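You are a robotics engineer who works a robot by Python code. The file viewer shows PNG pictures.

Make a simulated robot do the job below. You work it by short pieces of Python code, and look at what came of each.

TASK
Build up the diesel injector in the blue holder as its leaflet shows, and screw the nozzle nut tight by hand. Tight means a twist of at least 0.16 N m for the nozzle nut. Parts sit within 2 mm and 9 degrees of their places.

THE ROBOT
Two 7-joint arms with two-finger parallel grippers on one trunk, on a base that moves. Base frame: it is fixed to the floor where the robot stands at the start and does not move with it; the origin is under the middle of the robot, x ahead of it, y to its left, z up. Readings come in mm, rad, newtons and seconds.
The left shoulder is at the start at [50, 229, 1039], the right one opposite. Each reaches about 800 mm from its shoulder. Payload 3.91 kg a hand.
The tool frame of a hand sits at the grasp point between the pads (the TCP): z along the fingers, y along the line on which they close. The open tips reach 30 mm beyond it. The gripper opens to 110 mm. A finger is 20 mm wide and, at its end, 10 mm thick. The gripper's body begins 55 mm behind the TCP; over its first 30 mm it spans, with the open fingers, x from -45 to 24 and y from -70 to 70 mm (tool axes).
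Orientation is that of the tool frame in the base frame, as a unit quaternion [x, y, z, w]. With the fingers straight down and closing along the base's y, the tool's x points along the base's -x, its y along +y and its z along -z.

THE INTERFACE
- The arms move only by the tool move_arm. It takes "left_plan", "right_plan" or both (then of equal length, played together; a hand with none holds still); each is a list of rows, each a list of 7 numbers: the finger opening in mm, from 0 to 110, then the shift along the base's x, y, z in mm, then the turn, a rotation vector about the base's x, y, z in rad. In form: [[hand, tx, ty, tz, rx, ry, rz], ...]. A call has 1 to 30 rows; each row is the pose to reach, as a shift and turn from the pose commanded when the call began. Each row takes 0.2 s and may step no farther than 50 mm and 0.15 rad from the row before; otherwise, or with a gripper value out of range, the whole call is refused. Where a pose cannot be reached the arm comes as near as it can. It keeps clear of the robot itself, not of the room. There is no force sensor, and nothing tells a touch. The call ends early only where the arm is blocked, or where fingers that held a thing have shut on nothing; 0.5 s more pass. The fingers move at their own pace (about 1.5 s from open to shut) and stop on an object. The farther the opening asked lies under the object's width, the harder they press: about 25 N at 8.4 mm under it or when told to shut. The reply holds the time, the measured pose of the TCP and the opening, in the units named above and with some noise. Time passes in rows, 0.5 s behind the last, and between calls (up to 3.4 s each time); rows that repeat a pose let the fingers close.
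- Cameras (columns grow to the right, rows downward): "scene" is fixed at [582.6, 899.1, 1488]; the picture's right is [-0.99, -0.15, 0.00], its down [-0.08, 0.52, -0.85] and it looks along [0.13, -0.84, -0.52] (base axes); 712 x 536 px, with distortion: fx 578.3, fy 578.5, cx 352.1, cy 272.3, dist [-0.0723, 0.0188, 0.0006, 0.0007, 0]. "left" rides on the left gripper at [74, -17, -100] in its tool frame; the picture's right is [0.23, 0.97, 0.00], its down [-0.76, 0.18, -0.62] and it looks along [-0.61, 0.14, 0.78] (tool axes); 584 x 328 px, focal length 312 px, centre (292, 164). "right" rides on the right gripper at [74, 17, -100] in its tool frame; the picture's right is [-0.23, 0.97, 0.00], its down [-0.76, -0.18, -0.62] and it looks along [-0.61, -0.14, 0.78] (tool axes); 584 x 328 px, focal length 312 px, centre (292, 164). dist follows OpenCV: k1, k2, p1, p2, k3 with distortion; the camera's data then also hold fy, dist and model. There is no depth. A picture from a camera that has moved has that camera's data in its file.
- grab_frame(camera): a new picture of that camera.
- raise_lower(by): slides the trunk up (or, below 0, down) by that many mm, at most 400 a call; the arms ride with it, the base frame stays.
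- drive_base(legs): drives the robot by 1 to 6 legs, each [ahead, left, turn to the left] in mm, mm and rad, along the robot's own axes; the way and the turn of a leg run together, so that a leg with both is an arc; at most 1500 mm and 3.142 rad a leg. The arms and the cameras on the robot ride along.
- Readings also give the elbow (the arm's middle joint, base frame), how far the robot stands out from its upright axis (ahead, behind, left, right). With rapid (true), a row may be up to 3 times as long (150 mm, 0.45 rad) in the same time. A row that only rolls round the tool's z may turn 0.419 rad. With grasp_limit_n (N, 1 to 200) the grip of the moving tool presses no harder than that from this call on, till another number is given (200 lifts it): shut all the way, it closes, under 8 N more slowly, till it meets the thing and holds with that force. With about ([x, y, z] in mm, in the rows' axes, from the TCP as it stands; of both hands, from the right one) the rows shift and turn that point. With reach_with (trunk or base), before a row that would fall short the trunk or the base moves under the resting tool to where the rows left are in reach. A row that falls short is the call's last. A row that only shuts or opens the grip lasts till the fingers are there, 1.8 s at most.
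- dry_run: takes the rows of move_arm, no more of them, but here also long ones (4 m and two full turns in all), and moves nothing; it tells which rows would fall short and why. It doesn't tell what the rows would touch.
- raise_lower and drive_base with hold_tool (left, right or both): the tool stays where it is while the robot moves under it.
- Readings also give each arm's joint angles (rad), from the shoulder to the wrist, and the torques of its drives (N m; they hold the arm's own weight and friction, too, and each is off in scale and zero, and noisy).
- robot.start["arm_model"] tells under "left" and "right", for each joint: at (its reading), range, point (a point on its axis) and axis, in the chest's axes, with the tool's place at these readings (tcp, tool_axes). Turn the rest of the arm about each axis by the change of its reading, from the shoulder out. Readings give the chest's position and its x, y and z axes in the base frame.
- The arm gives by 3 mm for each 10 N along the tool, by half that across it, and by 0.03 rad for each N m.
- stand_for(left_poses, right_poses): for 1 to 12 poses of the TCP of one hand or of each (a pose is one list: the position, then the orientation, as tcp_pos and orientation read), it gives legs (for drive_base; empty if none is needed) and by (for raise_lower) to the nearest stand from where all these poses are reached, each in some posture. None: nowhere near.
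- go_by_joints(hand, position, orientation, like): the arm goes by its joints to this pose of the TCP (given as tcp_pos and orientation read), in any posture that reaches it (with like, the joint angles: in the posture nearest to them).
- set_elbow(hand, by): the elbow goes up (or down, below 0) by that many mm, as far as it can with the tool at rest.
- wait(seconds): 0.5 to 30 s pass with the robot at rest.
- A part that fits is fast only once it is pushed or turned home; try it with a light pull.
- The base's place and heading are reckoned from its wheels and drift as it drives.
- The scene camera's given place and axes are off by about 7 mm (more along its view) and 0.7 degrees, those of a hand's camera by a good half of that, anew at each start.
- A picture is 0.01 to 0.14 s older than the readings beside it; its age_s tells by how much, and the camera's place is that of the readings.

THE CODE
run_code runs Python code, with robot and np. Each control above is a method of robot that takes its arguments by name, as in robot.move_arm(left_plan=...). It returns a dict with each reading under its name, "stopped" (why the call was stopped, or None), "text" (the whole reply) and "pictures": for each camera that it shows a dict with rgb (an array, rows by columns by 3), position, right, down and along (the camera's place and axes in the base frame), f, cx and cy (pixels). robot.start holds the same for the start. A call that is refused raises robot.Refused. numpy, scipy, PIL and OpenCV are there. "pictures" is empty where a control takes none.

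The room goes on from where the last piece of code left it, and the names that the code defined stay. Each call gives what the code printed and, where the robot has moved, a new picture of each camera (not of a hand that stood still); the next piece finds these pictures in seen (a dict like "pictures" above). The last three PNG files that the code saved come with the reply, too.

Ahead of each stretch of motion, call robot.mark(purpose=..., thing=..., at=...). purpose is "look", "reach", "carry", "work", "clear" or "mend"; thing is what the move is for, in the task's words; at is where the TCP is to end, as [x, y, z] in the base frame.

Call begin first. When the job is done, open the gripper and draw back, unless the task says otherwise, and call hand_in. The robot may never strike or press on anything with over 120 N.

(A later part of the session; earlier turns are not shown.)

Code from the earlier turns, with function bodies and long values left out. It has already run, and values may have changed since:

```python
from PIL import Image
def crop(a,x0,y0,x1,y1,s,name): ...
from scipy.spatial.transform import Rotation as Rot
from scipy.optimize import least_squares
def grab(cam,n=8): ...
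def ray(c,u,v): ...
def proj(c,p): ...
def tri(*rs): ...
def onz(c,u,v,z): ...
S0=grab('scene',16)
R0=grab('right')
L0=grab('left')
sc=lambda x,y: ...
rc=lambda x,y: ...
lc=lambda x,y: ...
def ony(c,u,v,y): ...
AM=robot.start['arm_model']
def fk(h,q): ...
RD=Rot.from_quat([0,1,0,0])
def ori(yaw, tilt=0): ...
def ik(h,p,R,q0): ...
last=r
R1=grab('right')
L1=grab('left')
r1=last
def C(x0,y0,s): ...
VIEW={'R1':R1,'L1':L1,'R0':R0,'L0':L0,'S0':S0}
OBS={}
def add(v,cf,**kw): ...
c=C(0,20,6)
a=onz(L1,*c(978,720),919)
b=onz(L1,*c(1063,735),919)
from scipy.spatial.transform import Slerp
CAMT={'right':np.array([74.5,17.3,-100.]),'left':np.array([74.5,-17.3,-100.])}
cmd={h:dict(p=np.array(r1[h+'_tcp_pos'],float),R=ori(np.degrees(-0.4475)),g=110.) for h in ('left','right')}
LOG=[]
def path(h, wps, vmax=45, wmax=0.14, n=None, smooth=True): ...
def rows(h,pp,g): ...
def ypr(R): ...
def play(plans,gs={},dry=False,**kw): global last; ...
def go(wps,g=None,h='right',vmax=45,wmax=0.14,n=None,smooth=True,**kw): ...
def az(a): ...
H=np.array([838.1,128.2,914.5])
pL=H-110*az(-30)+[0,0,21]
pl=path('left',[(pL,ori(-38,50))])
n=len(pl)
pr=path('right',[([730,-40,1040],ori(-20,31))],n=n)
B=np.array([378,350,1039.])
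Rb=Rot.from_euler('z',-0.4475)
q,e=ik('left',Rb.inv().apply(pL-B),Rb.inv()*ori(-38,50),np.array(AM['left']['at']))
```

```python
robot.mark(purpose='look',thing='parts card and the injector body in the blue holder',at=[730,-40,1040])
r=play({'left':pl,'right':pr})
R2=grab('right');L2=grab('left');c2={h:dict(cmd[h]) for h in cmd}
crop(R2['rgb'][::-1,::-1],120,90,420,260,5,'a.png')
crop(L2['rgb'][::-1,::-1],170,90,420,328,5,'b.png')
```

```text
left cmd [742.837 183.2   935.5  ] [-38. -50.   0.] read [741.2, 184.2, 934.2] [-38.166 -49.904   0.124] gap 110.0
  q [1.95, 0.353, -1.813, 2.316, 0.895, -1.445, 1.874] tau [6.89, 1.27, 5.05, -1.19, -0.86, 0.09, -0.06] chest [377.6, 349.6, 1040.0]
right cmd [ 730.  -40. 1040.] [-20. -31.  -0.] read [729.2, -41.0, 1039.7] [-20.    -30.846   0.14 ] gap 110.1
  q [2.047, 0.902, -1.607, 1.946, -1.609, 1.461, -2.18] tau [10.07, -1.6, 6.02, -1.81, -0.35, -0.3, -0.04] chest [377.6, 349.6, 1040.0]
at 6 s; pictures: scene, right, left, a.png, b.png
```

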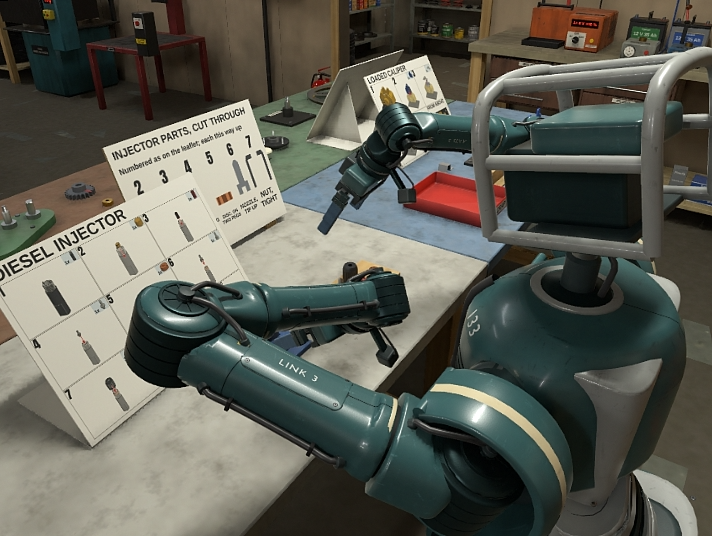

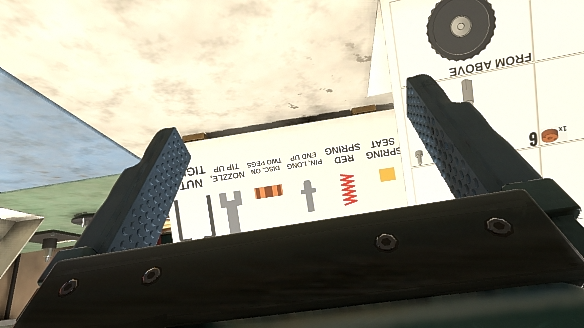

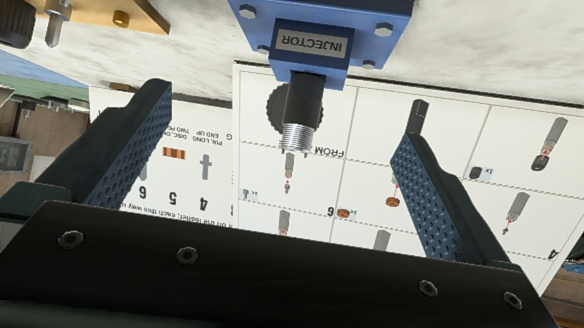

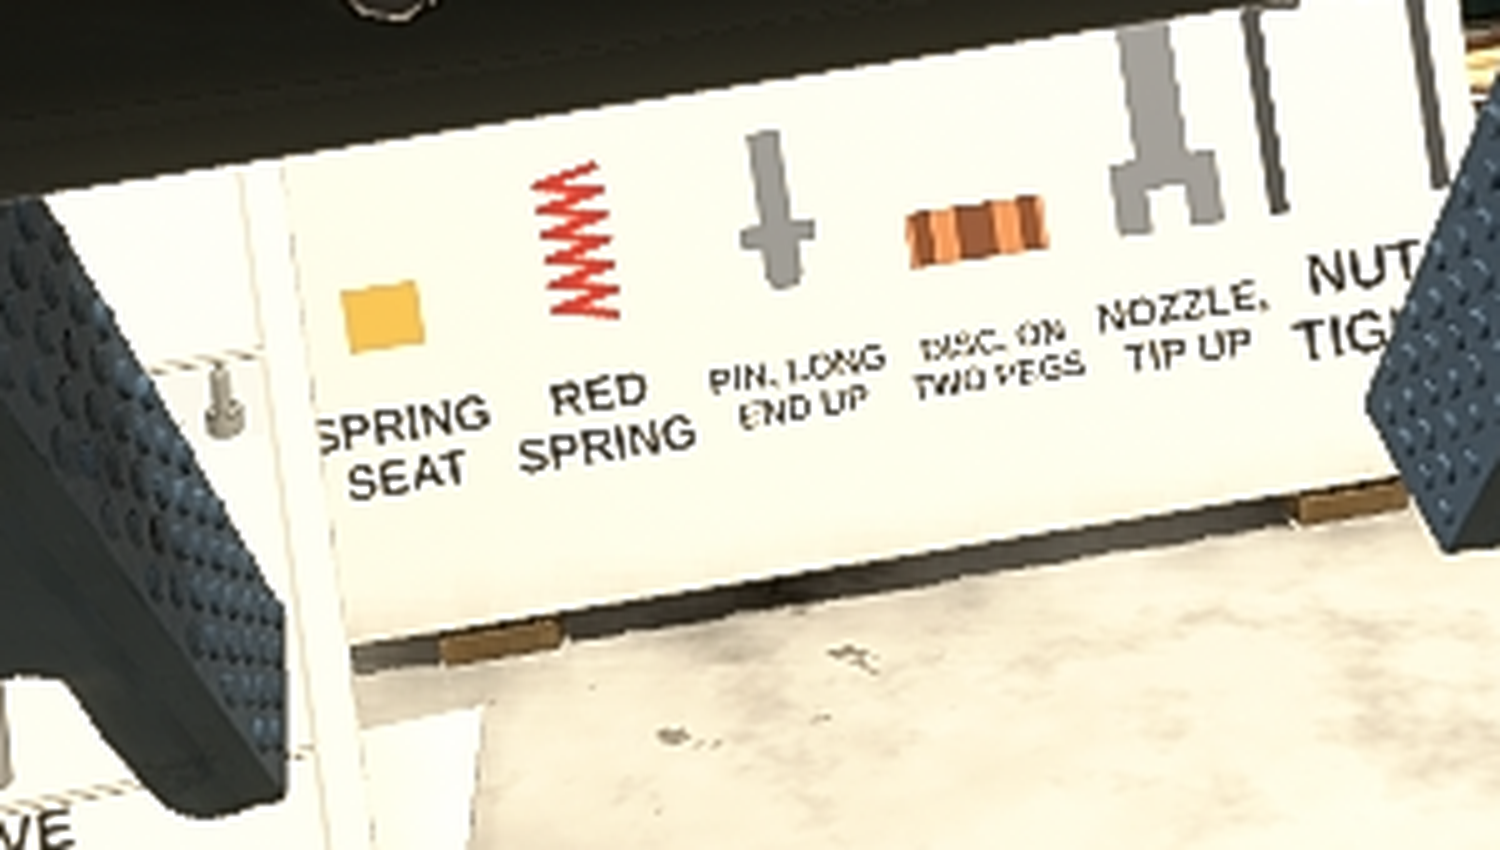

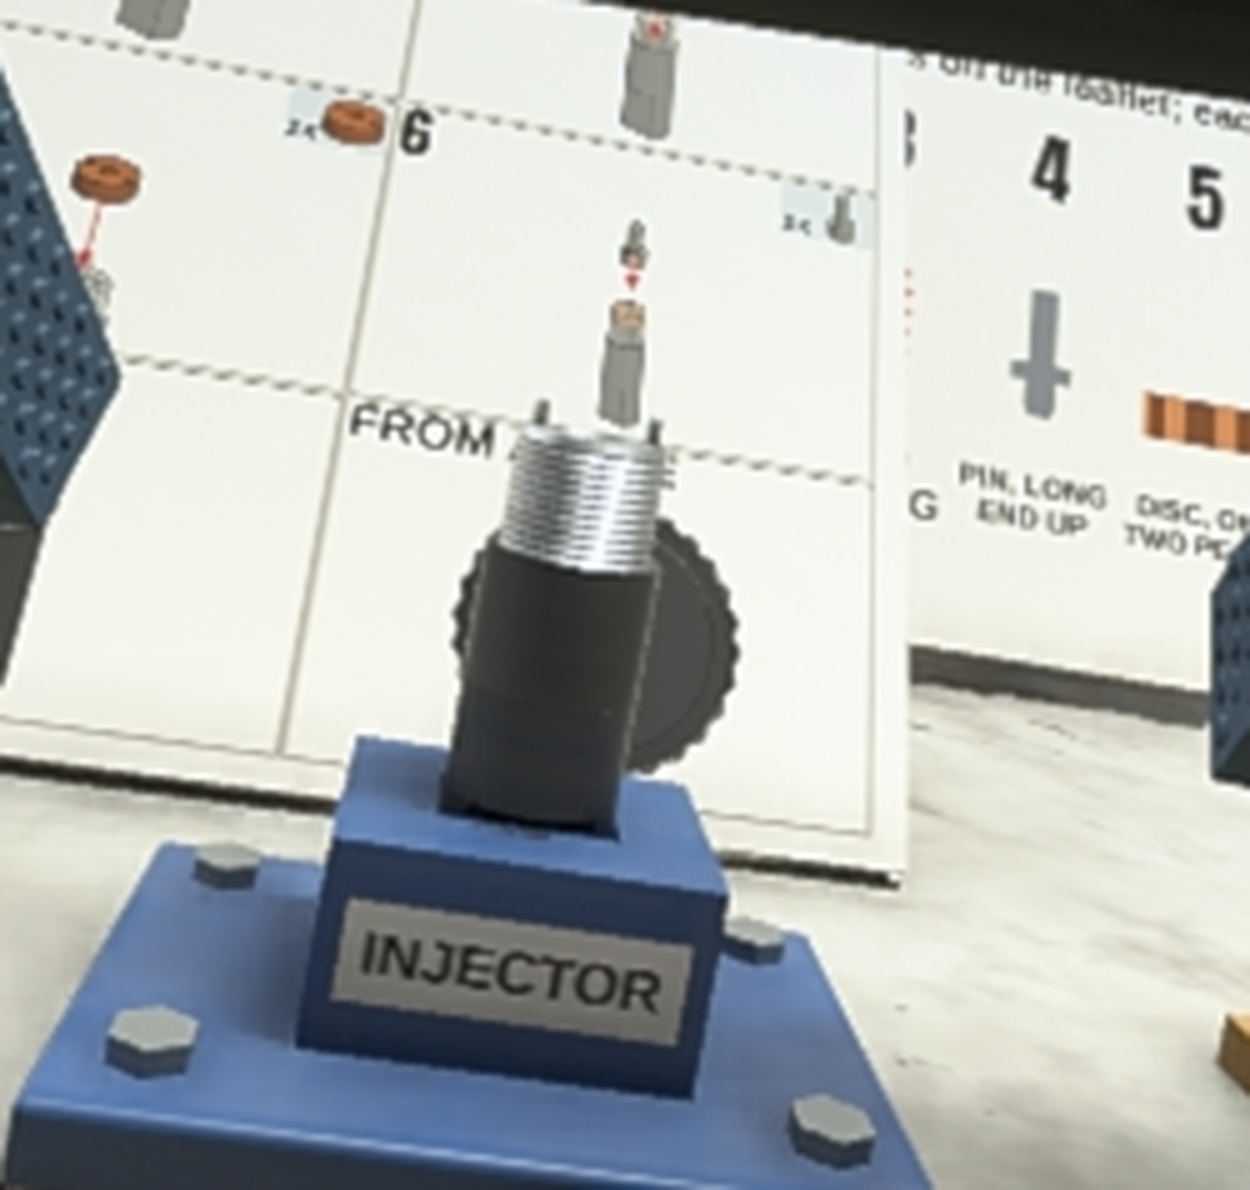

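```python
from PIL import ImageDraw
def camax(h):
    p=CAMT[h];a=-p/np.linalg.norm(p);rt=np.cross(a,[0,0,1.]);rt/=np.linalg.norm(rt)
    if rt[1]<0: rt=-rt
    return np.stack([rt,np.cross(a,rt),a],1)
print(camax('right').T,camax('left').T)
def toolpose(h,c):
    M=np.stack([c['right'],c['down'],c['along']],1);R=Rot.from_matrix(M@camax(h).T)
    return c['position']-R.apply(CAMT[h]),R
for h,c in (('right',R0),('left',L0),('right',R1),('left',L1),('right',R2),('left',L2),('right',seen['right']),('left',seen['left'])):
    p,R=toolpose(h,c);print(h,p,ypr(R))
def show(c,x0,y0,x1,y1,s,name,pts=[],lines=[],gamma=1,flip=False):
    a=255*(np.clip(c['rgb'],0,255)/255)**gamma
    im=Image.fromarray(a.astype(np.uint8)).crop((x0,y0,x1,y1)).resize((int((x1-x0)*s),int((y1-y0)*s)),Image.BICUBIC)
    d=ImageDraw.Draw(im);T=lambda p:((p[0]+.5-x0)*s,(p[1]+.5-y0)*s)
    for p in pts:
        x,y=T(p);d.line([x-5,y,x+5,y],fill=(0,255,0));d.line([x,y-5,x,y+5],fill=(0,255,0))
    cols=[(0,255,0),(255,0,255),(0,255,255),(255,0,0)]
    for i,l in enumerate(lines): d.line([T(p) for p in l],fill=cols[i%4])
    if flip: im=im.rotate(180)
    im.save(name)
def toolcam(h,c):
    A=camax(h);return dict(rgb=c['rgb'],position=CAMT[h],right=A[:,0],down=A[:,1],along=A[:,2],f=311.8,cx=292.,cy=164.)
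def fing(c,g): return [proj(c,[[10,s*g/2,-30],[10,s*g/2,30],[-10,s*g/2,30],[-10,s*g/2,-30]]) for s in (-1,1)]
t=toolcam('right',R2)
show(t,100,110,220,250,7,'a.png',lines=fing(t,110),gamma=.6)
t=toolcam('right',R0)
show(t,390,60,510,200,7,'b.png',lines=fing(t,110),gamma=.6)
t=toolcam('left',L1)
show(t,60,60,500,260,3.5,'c.png',lines=fing(t,110),gamma=.6)
```

```text
[[-0.226  0.974  0.   ]
 [-0.774 -0.18  -0.608]
 [-0.592 -0.137  0.794]] [[ 0.226  0.974 -0.   ]
 [-0.774  0.18  -0.608]
 [-0.592  0.137  0.794]]
right [ 378.342 -179.367 1123.178] [-0.139 -1.147 -0.219]
left [ 334.406  116.762 1147.672] [-0.063 -1.147  0.199]
right [ 641.645   23.772 1123.075] [-25.815  -1.144  -0.222]
left [ 730.711  311.653 1147.986] [-25.577  -1.082   0.204]
right [ 729.841  -42.383 1042.444] [-20.028 -31.931  -0.039]
left [741.796 185.089 937.078] [-38.048 -51.031   0.237]
right [ 729.841  -42.383 1042.444] [-20.028 -31.931  -0.039]
left [741.796 185.089 937.078] [-38.048 -51.031   0.237]
at 6 s; pictures: a.png, b.png, c.png
```

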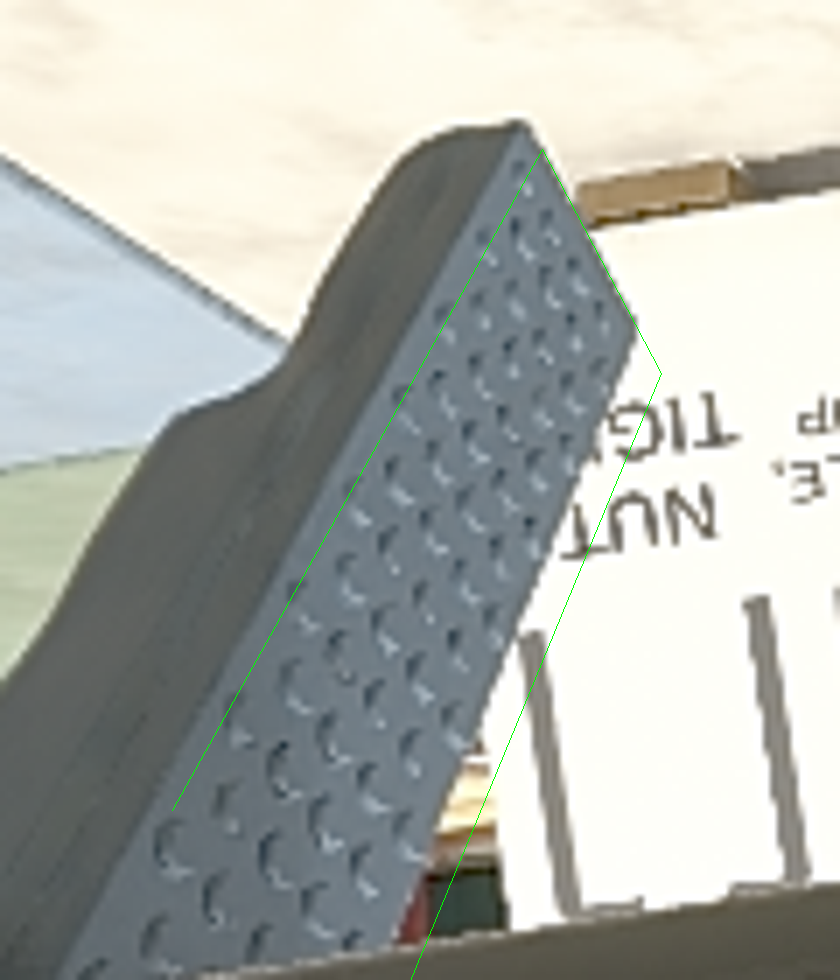

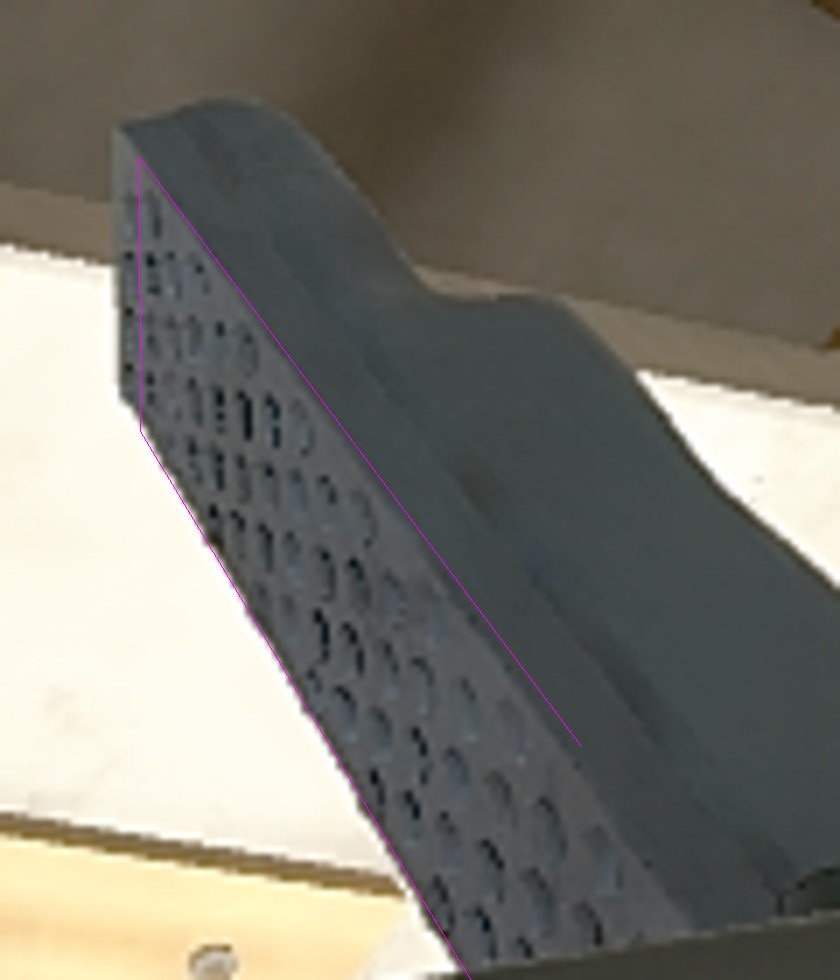

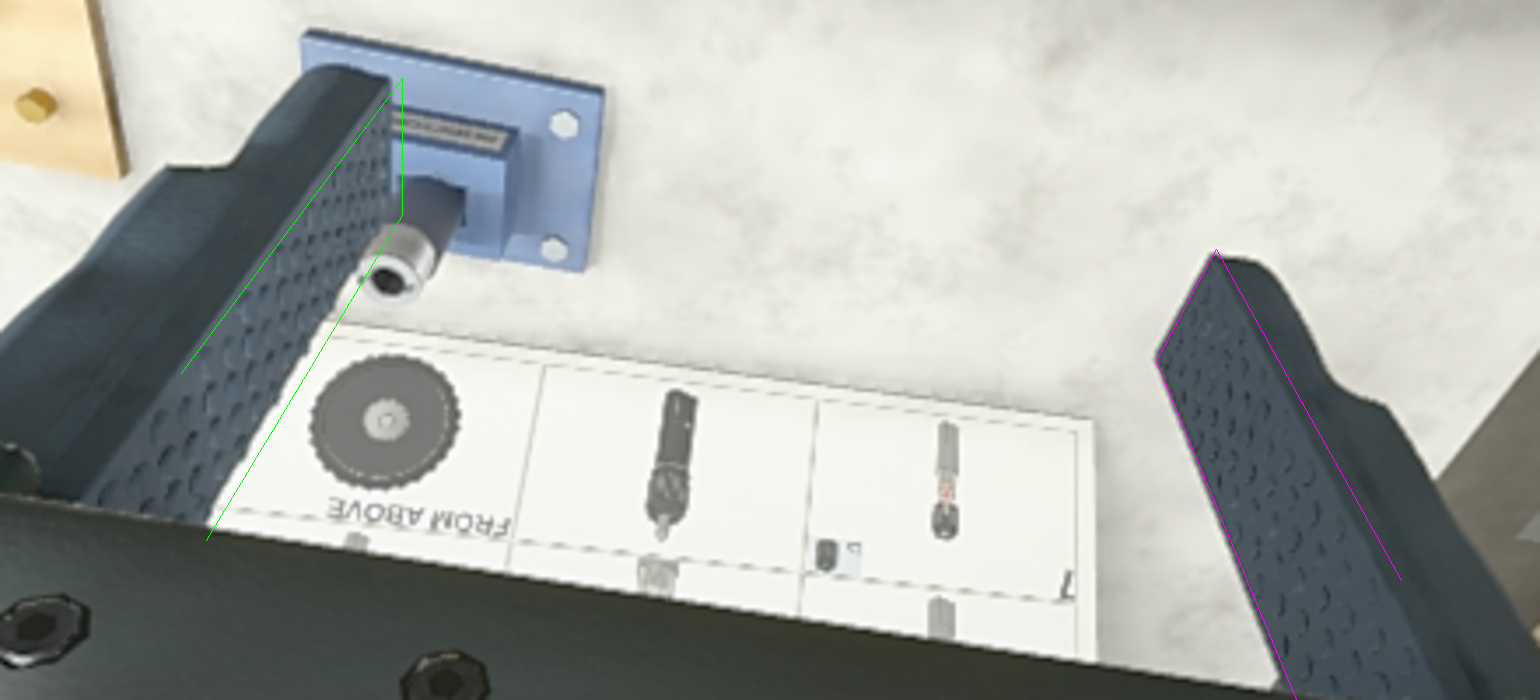

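```python
def camax(h):
    s=1 if h=='right' else -1
    a=np.array([-0.6073,-0.1415*s,0.7818]);a/=np.linalg.norm(a);rt=np.cross(a,[0,0,1.]);rt/=np.linalg.norm(rt)
    if rt[1]<0: rt=-rt
    return np.stack([rt,np.cross(a,rt),a],1)
def snap(name,h='right',n=8):
    c=grab(h,n);c['h']=h;c['cmd']=dict(cmd[h]);c['rp']=np.array(last[h+'_tcp_pos']);c['rR']=Rot.from_quat(last[h+'_orientation']);c['gap']=last[h+'_finger_gap'];c['q']=last[h+'_joint angles']
    VIEW[name]=c;p,R=toolpose(h,c)
    print(name,'read-cmd',c['rp']-cmd[h]['p'],'cam-cmd',p-cmd[h]['p'],ypr(R))
    return c
for c,h,rr,cm in ((R1,'right',r1,None),(L1,'left',r1,None),(R2,'right',last,c2),(L2,'left',last,c2)):
    c['h']=h;c['rp']=np.array(rr[h+'_tcp_pos']);c['rR']=Rot.from_quat(rr[h+'_orientation']);c['cmd']=cm[h] if cm else None
VIEW['R2']=R2;VIEW['L2']=L2
YAW=-115
robot.mark(purpose='reach',thing='spring seat',at=[775,-26,858])
r=go([([773,-27,935],ori(YAW+4,1)),([775.4,-25.8,885],ori(YAW))],g=30)
R3=snap('R3');L3=snap('L3','left')
show(R3,160,20,420,200,5,'a.png')
show(L3,0,0,200,120,6,'b.png',flip=True)
```

```text
right cmd [775.4 -25.8 885. ] [-115.    0.    0.] read [774.2, -26.0, 883.2] [-115.321   -0.061    0.097] gap 29.5
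  q [1.752, 0.597, -1.733, 1.496, -1.419, 1.522, -0.695] tau [13.53, -0.32, 6.26, -0.69, -0.09, -0.03, -0.07] chest [377.6, 349.6, 1039.7]
R3 read-cmd [-1.2 -0.2 -1.8] cam-cmd [-2.126 -0.47  -0.994] [-115.255   -0.039    0.148]
L3 read-cmd [-1.337  1.    -0.9  ] cam-cmd [-2.116  0.405 -1.172] [-38.068 -49.837  -0.044]
at 10 s; pictures: scene, right, a.png, b.png
```

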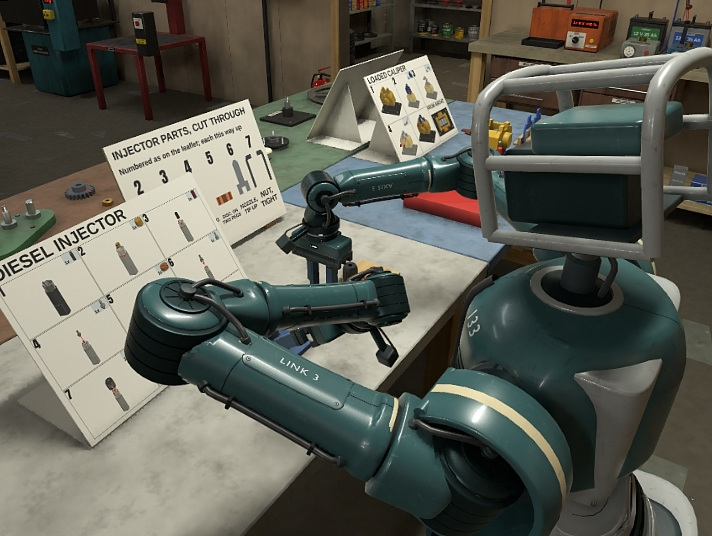

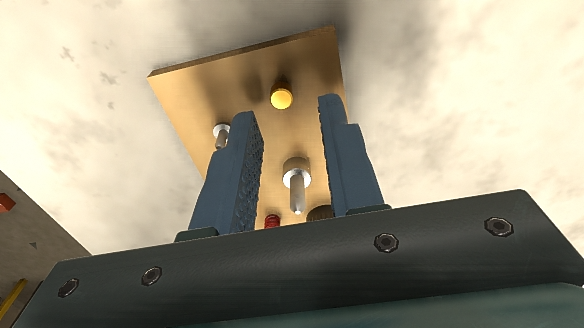

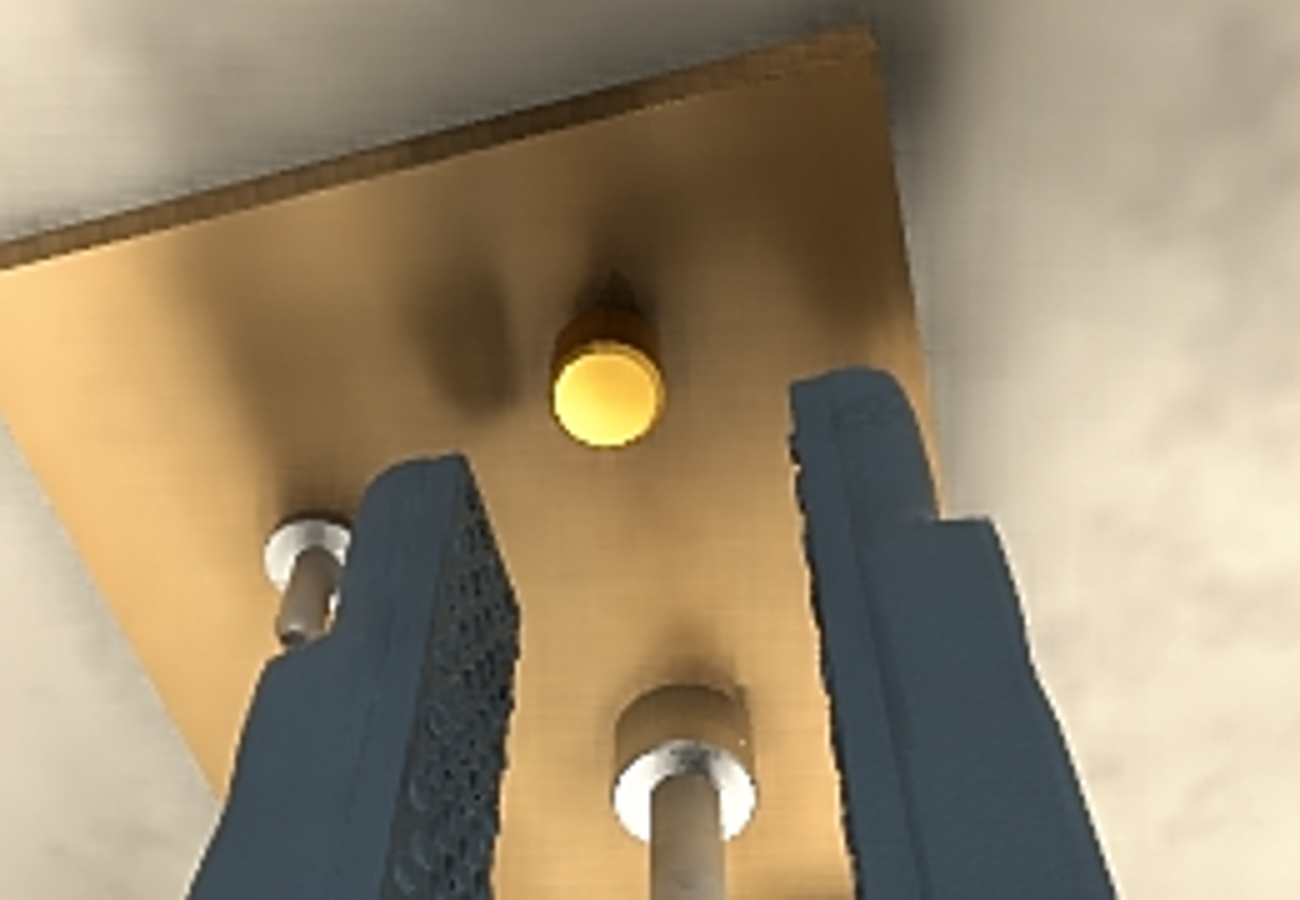

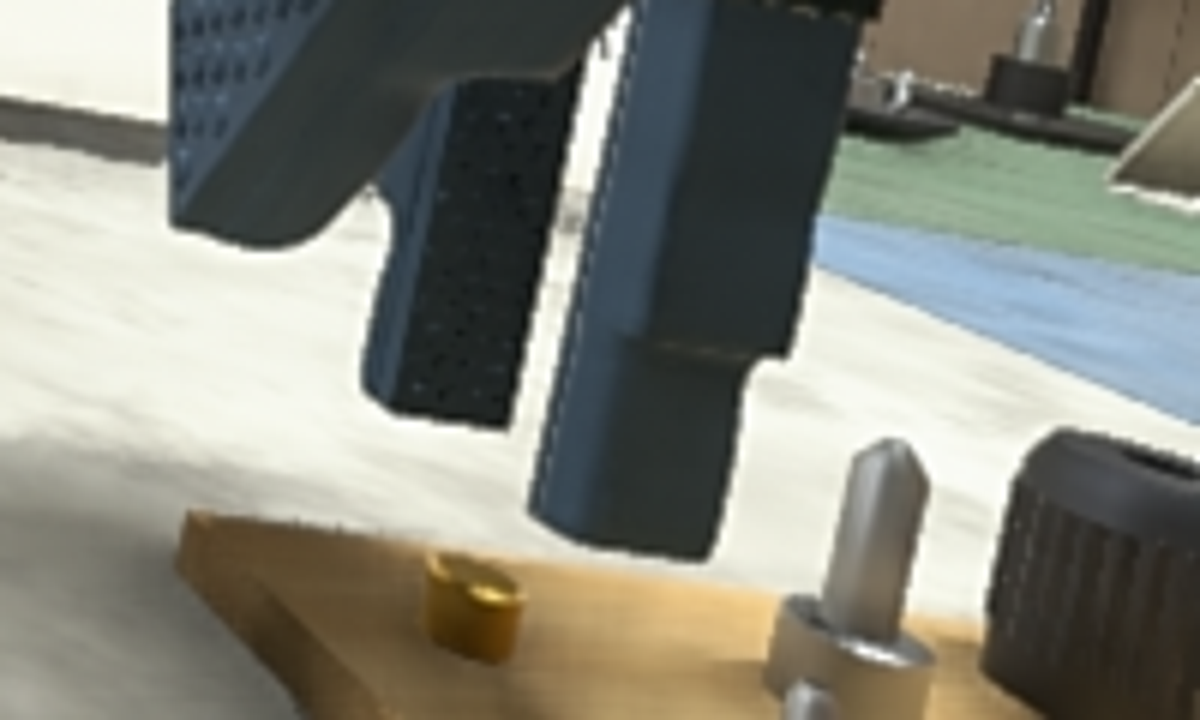

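```python
show(R3,135,15,355,135,7,'a.png',gamma=.7)
show(R3,200,100,350,230,8,'b.png',gamma=.8)
show(L3,0,0,190,70,8,'c.png',gamma=.7)
```

```text
at 10 s; pictures: a.png, b.png, c.png
```

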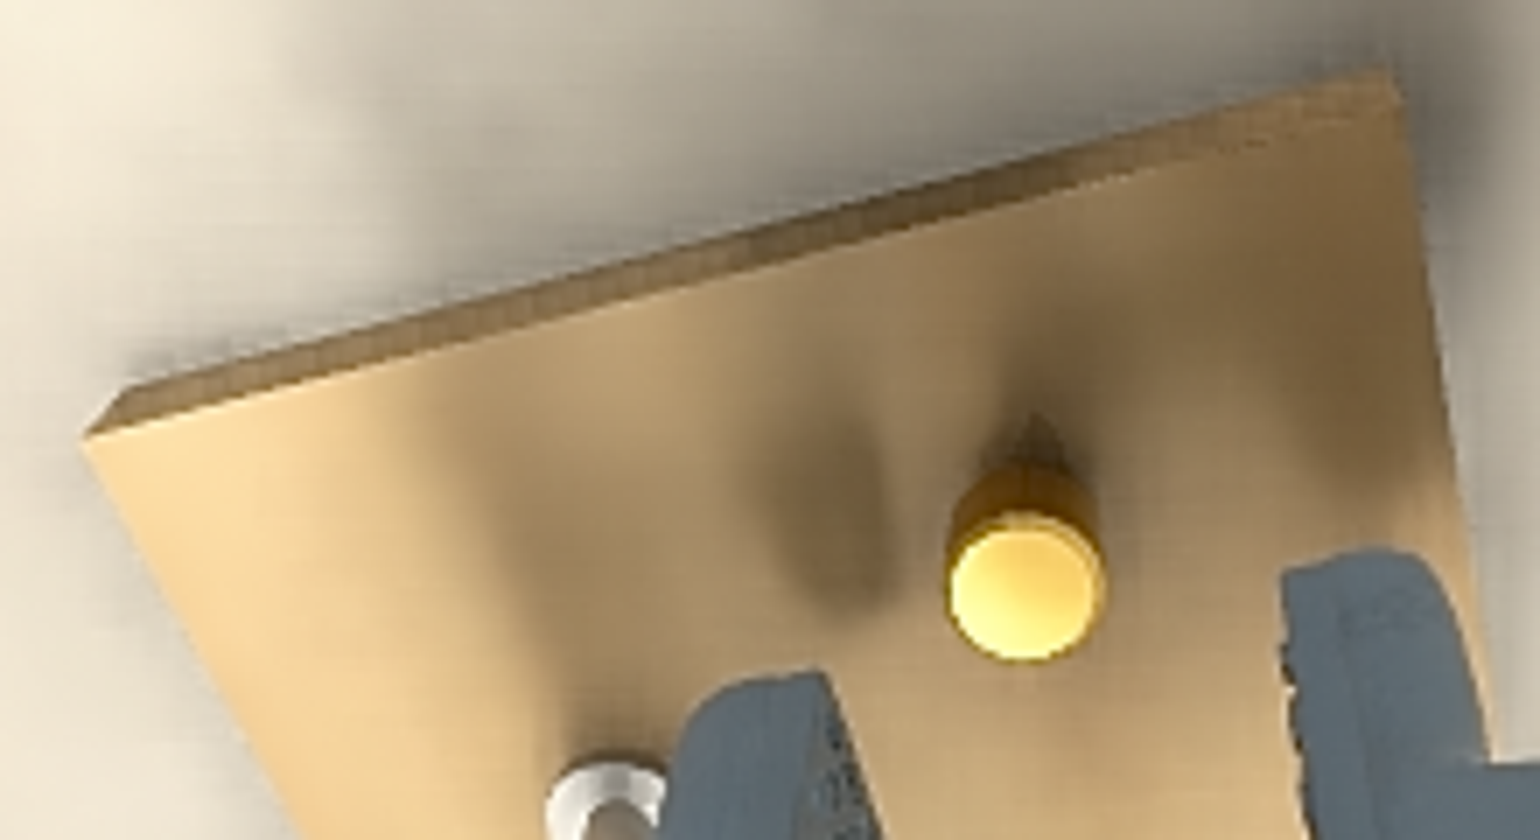

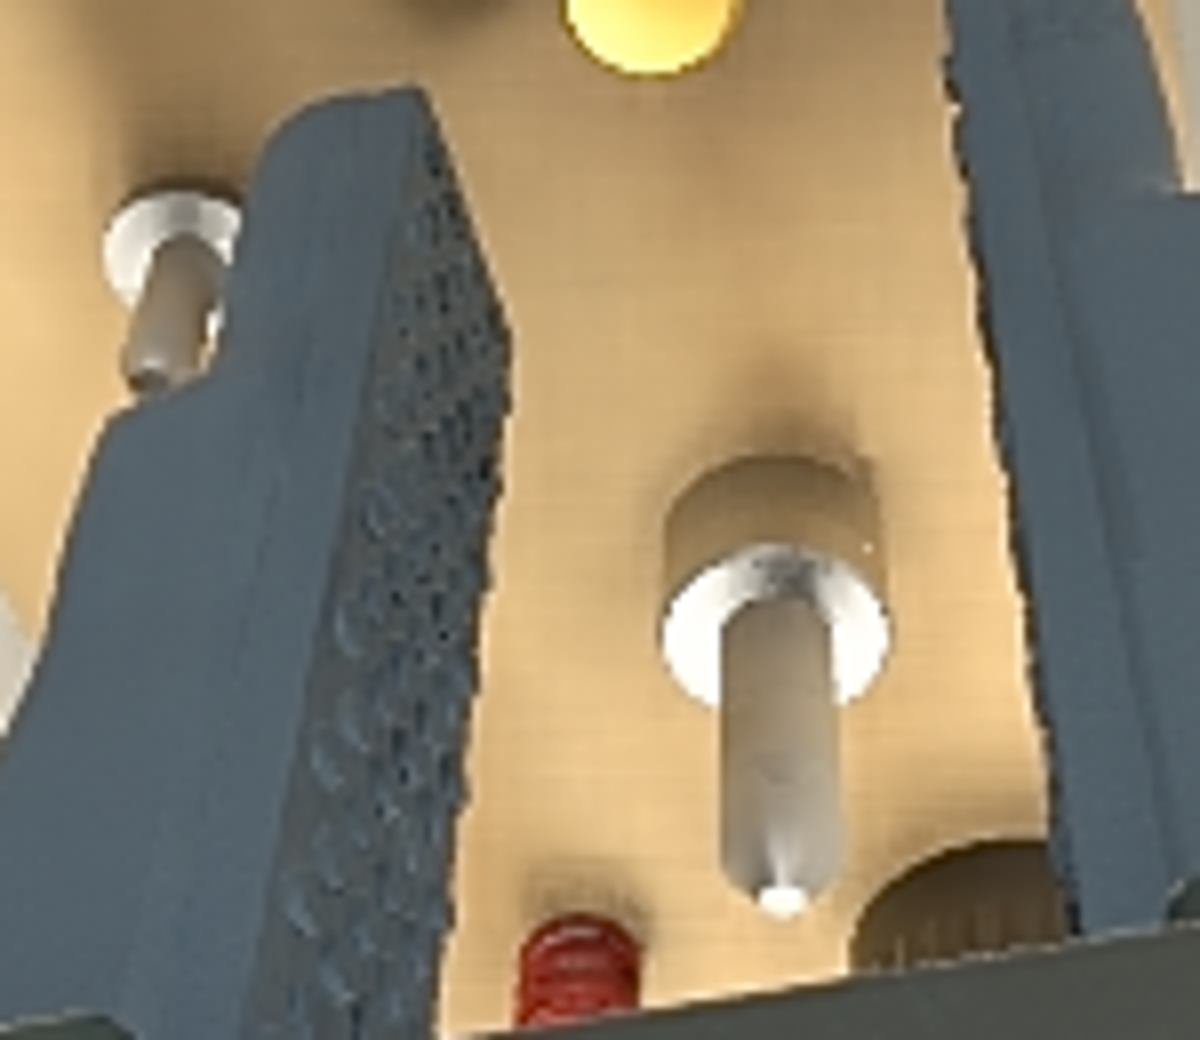

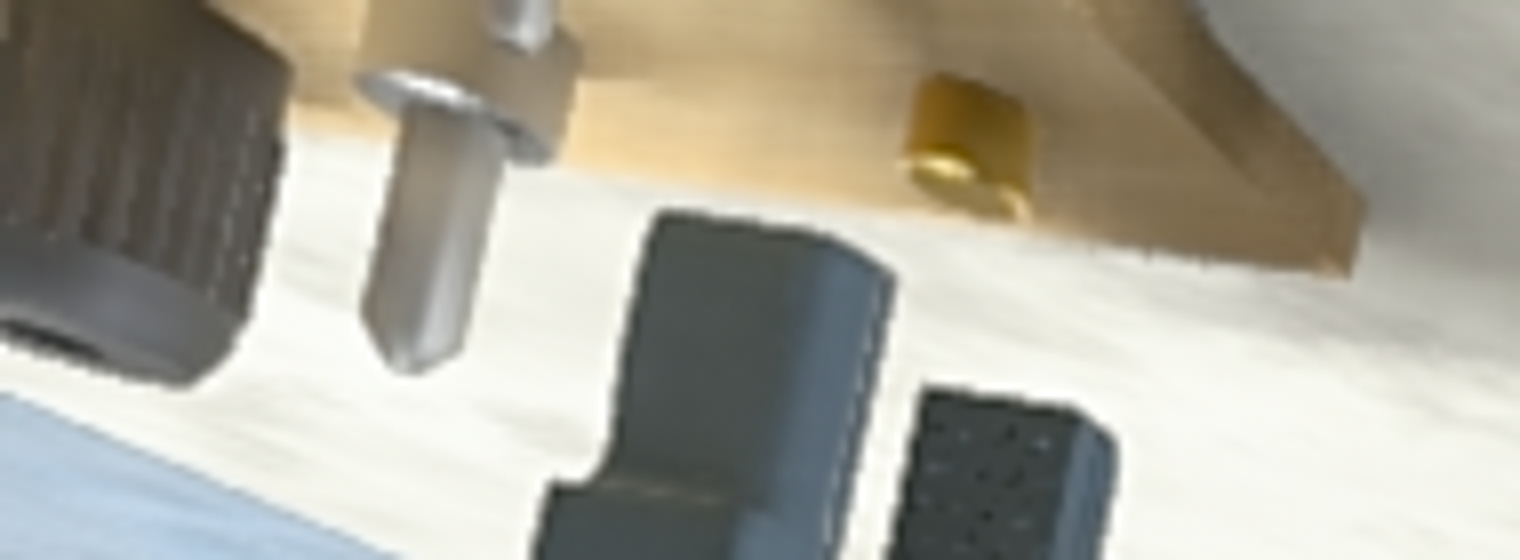

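```python
add('R3',C(135,15,7),b1=(80,441),b4=(1405,103),shim=(1024,594))
add('R3',C(200,100,8),noz=(784,901),pin=(153,378))
add('L3',C(0,0,8),b4=(1351,279),shim=(963,190),noz=(410,369),pin=(520,42),nut=(42,338))
Cf=lambda x0,y0,s:(lambda x,y:(583-(x0+x/s-.5),327-(y0+y/s-.5)))
add('L3',Cf(170,90,5),bolt1=(833,1116),bolt2=(153,1027),bolt3=(227,857),bore=(596,437))
# finger corners: (view, sx, sy, gap, pixel, view whose tool)
FO=[]
def addf(v,cf,g,tv,*l):
    for sx,sy,p in l: FO.append((v,sx,sy,g,cf(*p),tv))
addf('R2',C(100,110,7),110.05,'R2',(1,-1,(524,118)),(-1,-1,(638,322)))
addf('R2',C(390,60,7),110.05,'R2',(1,1,(114,124)),(-1,1,(119,394)))
addf('L1',C(60,60,3.5),110,'L1',(1,1,(1215,252)),(-1,1,(1156,358)))
addf('L1',C(0,20,6),110,'L1',(1,-1,(1030,372)),(-1,-1,(1030,597)))
addf('R3',C(135,15,7),29.5,'R3',(1,1,(1280,572)),(1,-1,(824,669)))
addf('R3',C(200,100,8),29.5,'R3',(-1,-1,(514,332)))
addf('L3',C(0,0,8),29.5,'R3',(1,-1,(896,272)),(-1,1,(922,385)),(1,1,(1078,406)))
HE={'right':np.zeros(6),'left':np.zeros(6)};PT={};DV={}
def base_pose(c):
    p,R=toolpose(c['h'],c);Rm=Rot.concatenate([R,c['rR']]).mean()
    p=c['position']-Rm.apply(CAMT[c['h']])
    return (p+c['rp'])/2,Rm
def mkcam(h,p,R,he=None,rgb=None):
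    he=HE[h] if he is None else he
    A=R.as_matrix()@Rot.from_rotvec(he[3:]).as_matrix()@camax(h)
    return dict(rgb=rgb,position=p+R.apply(CAMT[h]+he[:3]),right=A[:,0],down=A[:,1],along=A[:,2],f=311.8,cx=292.,cy=164.)
def vpose(v,d=None):
    d=DV.get(v,np.zeros(6)) if d is None else d
    c=VIEW[v]
    if 'bp' not in c: c['bp']=base_pose(c)
    p,R=c['bp'];return p+d[:3],Rot.from_rotvec(d[3:])*R
def vcam(v): return mkcam(VIEW[v]['h'],*vpose(v),rgb=VIEW[v]['rgb'])
def tcam(v): return mkcam(VIEW[v]['h'],np.zeros(3),Rot.identity(),rgb=VIEW[v]['rgb'])
SAMEZ=[('b1','b4'),('bolt1','bolt2'),('bolt2','bolt3')]
def BA(verbose=True):
    global FP
    ob={k:o for k,o in OBS.items() if 'h' in VIEW[k[0]]}
    names=sorted({k for v,k in ob if sum(k==kk for _,kk in ob)>1});ob={k:o for k,o in ob.items() if k[1] in names}
    vs=sorted({v for v,k in ob}|{f[0] for f in FO}|{f[5] for f in FO})
    for k in names:
        if k not in PT: PT[k]=tri(*[ray(vcam(v),*o) for (v,kk),o in ob.items() if kk==k])[0]
    x0=np.r_[HE['right'],HE['left'],0,0,0,np.concatenate([DV.get(v,np.zeros(6)) for v in vs]),np.concatenate([PT[k] for k in names])]
    def un(x): return {'right':x[:6],'left':x[6:12]},x[12:15],{v:x[15+6*i:21+6*i] for i,v in enumerate(vs)},{k:x[15+6*len(vs)+3*i:18+6*len(vs)+3*i] for i,k in enumerate(names)}
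    def f(x,rep=False):
        he,fp,dv,pt=un(x);ps={v:vpose(v,dv[v]) for v in vs};cs={v:mkcam(VIEW[v]['h'],*ps[v],he[VIEW[v]['h']]) for v in vs}
        e=[]
        for (v,k),o in ob.items():
            e.append((proj(cs[v],pt[k])[0]-o)/0.35)
            if rep and np.abs(e[-1]).max()>1.7: print(v,k,e[-1]*.35)
        for v,sx,sy,g,o,tv in FO:
            e.append((proj(cs[v],ps[tv][0]+ps[tv][1].apply([sx*(10+fp[0]),sy*(g/2+fp[1]),30+fp[2]]))[0]-o)/0.4)
            if rep and np.abs(e[-1]).max()>1.7: print(v,sx,sy,e[-1]*.4)
        for h in he: e.append(he[h]/np.r_[2.5,2.5,2.5,.005,.005,.005])
        for v in vs: e.append(dv[v]/np.r_[.5,.5,.5,.0015,.0015,.0015])
        e.append(fp/[.4,.3,.2])
        e.append([(pt[a][2]-pt[b][2])/.1 for a,b in SAMEZ if a in pt and b in pt])
        return np.concatenate(e)
    r=least_squares(f,x0,x_scale='jac',loss='soft_l1',f_scale=2);he,FP,dv,pt=un(r.x);HE.update(he);DV.update(dv);PT.update(pt)
    sd=np.sqrt(np.diag(np.linalg.inv(r.jac.T@r.jac)));_,_,_,sp=un(sd)
    if verbose:
        f(r.x,True);print('cost',2*r.cost,len(r.fun)-len(x0));print(HE,FP,sd[:12])
        for v in vs: print(v,DV[v][:3],np.degrees(DV[v][3:]),vpose(v)[0])
        for k in names: print(k,PT[k],sp[k])
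BA()
```

```text
L1 noz [-0.158  0.622]
R2 -1 -1 [-0.146  0.886]
R2 -1 1 [-0.004 -1.487]
R3 1 1 [-0.803  0.075]
R3 -1 -1 [0.016 1.11 ]
cost 74.64134918804581 65
{'right': array([ 1.099,  1.555, -1.406, -0.002, -0.001, -0.001]), 'left': array([ 2.285,  0.486,  1.314,  0.004,  0.   , -0.003])} [-0.484  0.646 -0.043] [0.416 0.394 0.483 0.002 0.003 0.002 0.394 0.359 0.462 0.002 0.002 0.002]
L1 [0.085 0.078 0.105] [-0.038 -0.002  0.101] [ 729.118  311.659 1146.694]
L3 [-0.325  0.37   0.223] [ 0.019 -0.005 -0.027] [740.803 184.302 934.692]
R1 [ 0.332  0.098 -0.083] [ 0.028 -0.028 -0.049] [ 640.551   26.007 1121.516]
R2 [-0. -0.  0.] [-0. -0.  0.] [ 729.193  -41.336 1039.925]
R3 [-0.091 -0.614 -0.246] [-0.024 -0.038 -0.009] [773.604 -26.734 883.368]
b1 [722.73   28.546 829.35 ] [0.497 0.489 0.589]
b4 [812.994 -12.77  829.327] [0.453 0.533 0.588]
bolt1 [788.324 101.63  835.966] [0.595 0.59  0.558]
bolt2 [826.276 185.331 835.961] [0.667 0.511 0.56 ]
bolt3 [881.453 160.17  835.961] [0.813 0.576 0.566]
bore [834.636 131.084 919.5  ] [0.596 0.492 0.51 ]
noz [746.766 -68.012 867.904] [0.449 0.573 0.554]
nut [ 733.526 -121.047  867.687] [0.59  0.937 0.706]
pin [731.716 -18.774 847.519] [0.431 0.513 0.524]
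shim [772.945 -21.088 839.149] [0.438 0.521 0.563]
at 10 s; pictures: none, as the robot has not moved
```

```python
def circ(p,r,R=None,n=49):
    t=np.linspace(0,2*np.pi,n);q=np.stack([r*np.cos(t),r*np.sin(t),0*t],1)
    return np.array(p)+(q if R is None else R.apply(q))
Z=np.array([0,0,1.])
c=vcam('R3');s=PT['shim']
show(c,260,70,305,120,20,'a.png',lines=[proj(c,circ(s,5.25)),proj(c,circ(s-.5*Z,5.75)),proj(c,circ(s-9.5*Z,5.75))],gamma=.7)
c=vcam('L1');s=PT['bore']
show(c,150,115,195,160,20,'b.png',lines=[proj(c,circ(s,6.25)),proj(c,circ(s,11.))])
c=vcam('R1');s=onz(c,*OBS['R1','disc'],837.3);print(s,onz(c,*OBS['R1','dh1'],837.3),onz(c,*OBS['R1','dh2'],837.3))
sp=onz(c,*OBS['R1','spr'],854.3);print(sp);nu=PT['nut']
show(c,190,90,275,155,14,'c.png',lines=[proj(c,circ(s,11)),proj(c,circ(s-8*Z,11.)),proj(c,circ(sp,5.5)),proj(c,circ(sp-25*Z,5.5)),proj(c,circ(nu-38.4*Z,14)),proj(c,circ(nu-6*Z,14))])
```

```text
[ 687.674 -161.579  837.3  ] [ 680.45  -156.768  837.3  ] [ 695.078 -166.509  837.3  ]
[702.092 -95.608 854.3  ]
at 10 s; pictures: a.png, b.png, c.png
```

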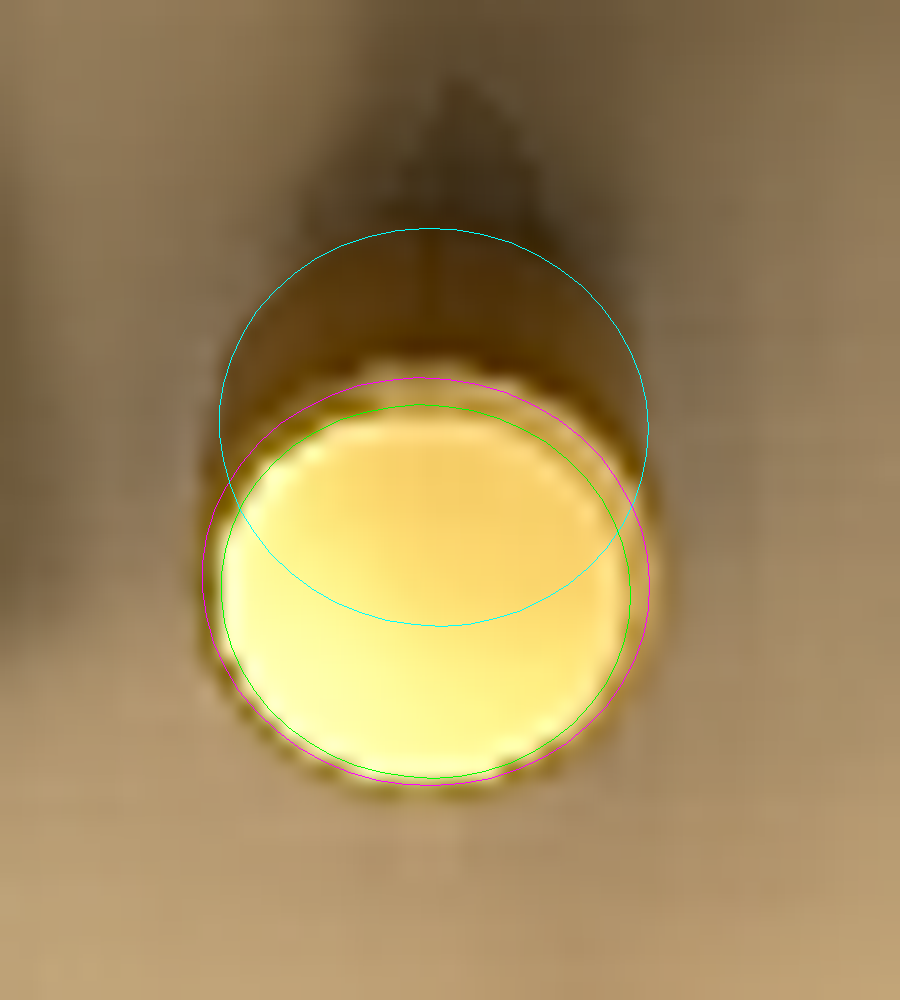

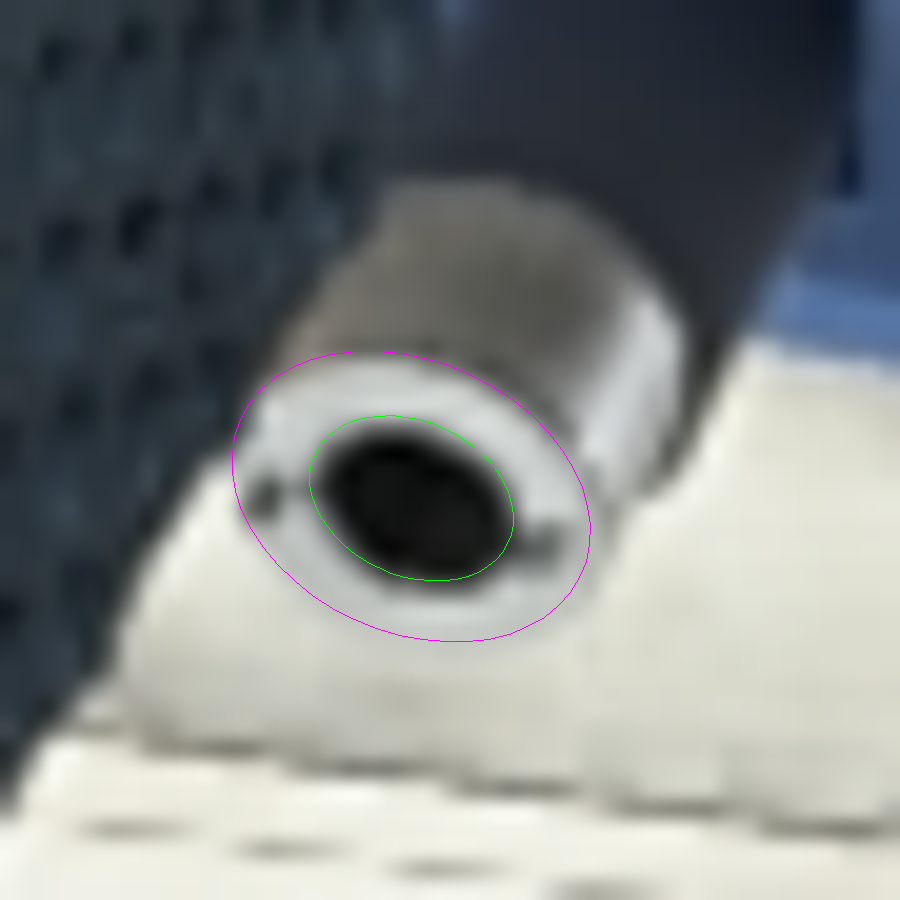

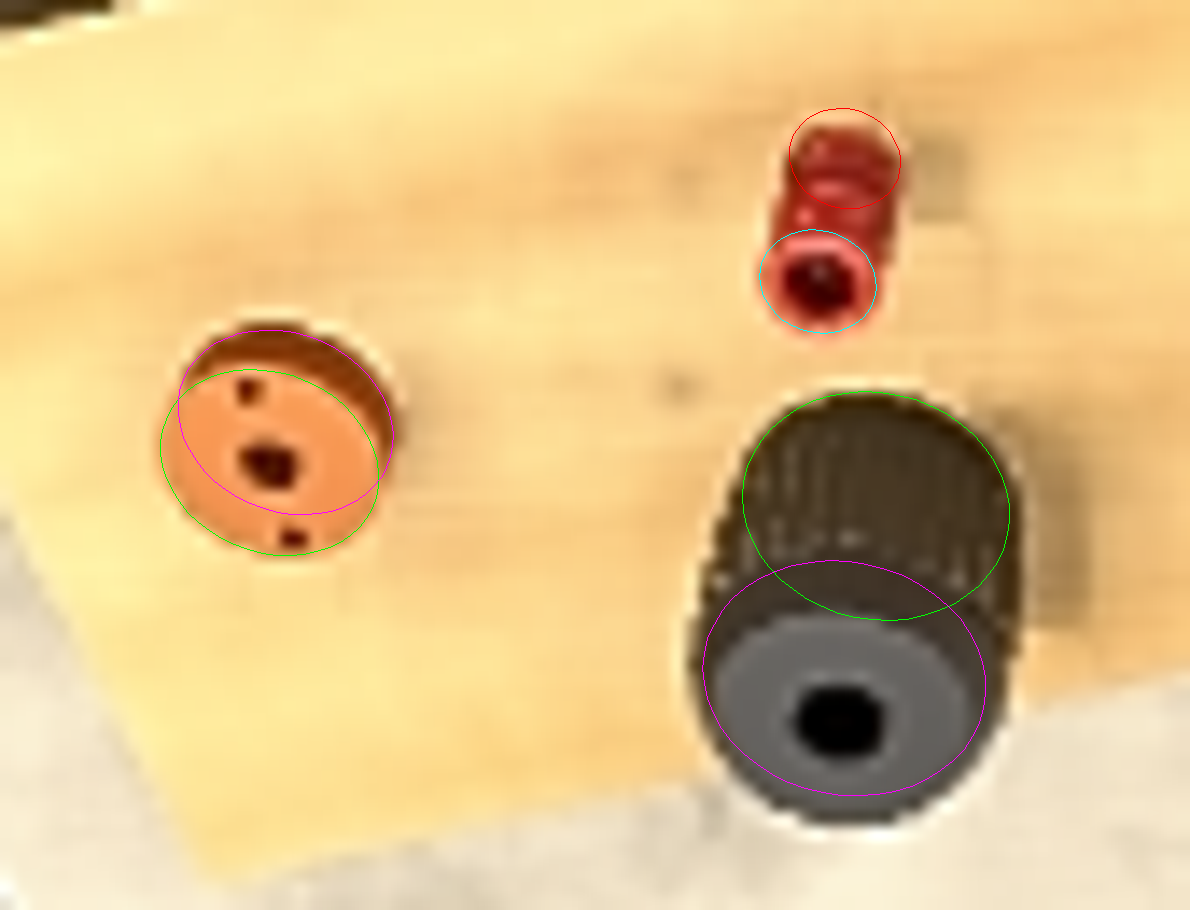

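```python
off=vpose('R3')[0]-cmd['right']['p'];print(off)
tgt=np.r_[PT['shim'][:2],863.8]
robot.mark(purpose='reach',thing='spring seat',at=tgt.round(1).tolist())
r=go([(tgt-off,ori(YAW))],g=20,vmax=12)
R4=snap('R4');L4=snap('L4','left')
def wfing(c,v,g):
    p,R=vpose(v);g=g/2+FP[1];w=10+FP[0]
    return [proj(c,p+R.apply([[w,s*g,0],[w,s*g,30],[-w,s*g,30],[-w,s*g,0]])) for s in (-1,1)]
c=vcam('R4');s=PT['shim']
show(c,235,80,335,160,12,'a.png',lines=[proj(c,circ(s,5.2)),proj(c,circ(s-9.2*Z,6))]+wfing(c,'R4',R4['gap']),gamma=.7)
c=vcam('L4')
show(c,70,0,170,60,12,'b.png',lines=[proj(c,circ(s,5.2)),proj(c,circ(s-9.2*Z,6))]+wfing(c,'R4',R4['gap']),gamma=.7)
```

```text
[-1.796 -0.934 -1.632]
right cmd [774.742 -20.154 865.432] [-115.    0.    0.] read [772.6, -21.3, 864.2] [-115.321   -0.158    0.036] gap 19.7
  q [1.721, 0.593, -1.745, 1.511, -1.443, 1.489, -0.677] tau [13.78, -0.64, 6.41, -0.4, -0.15, -0.06, 0.05] chest [377.6, 349.5, 1039.7]
R4 read-cmd [-2.142 -1.146 -1.232] cam-cmd [-2.836 -2.205 -0.847] [-115.264   -0.027    0.169]
L4 read-cmd [-1.437  1.    -0.9  ] cam-cmd [-2.211  0.415 -1.184] [-38.103 -49.827   0.006]
at 11 s; pictures: scene, right, a.png, b.png
```

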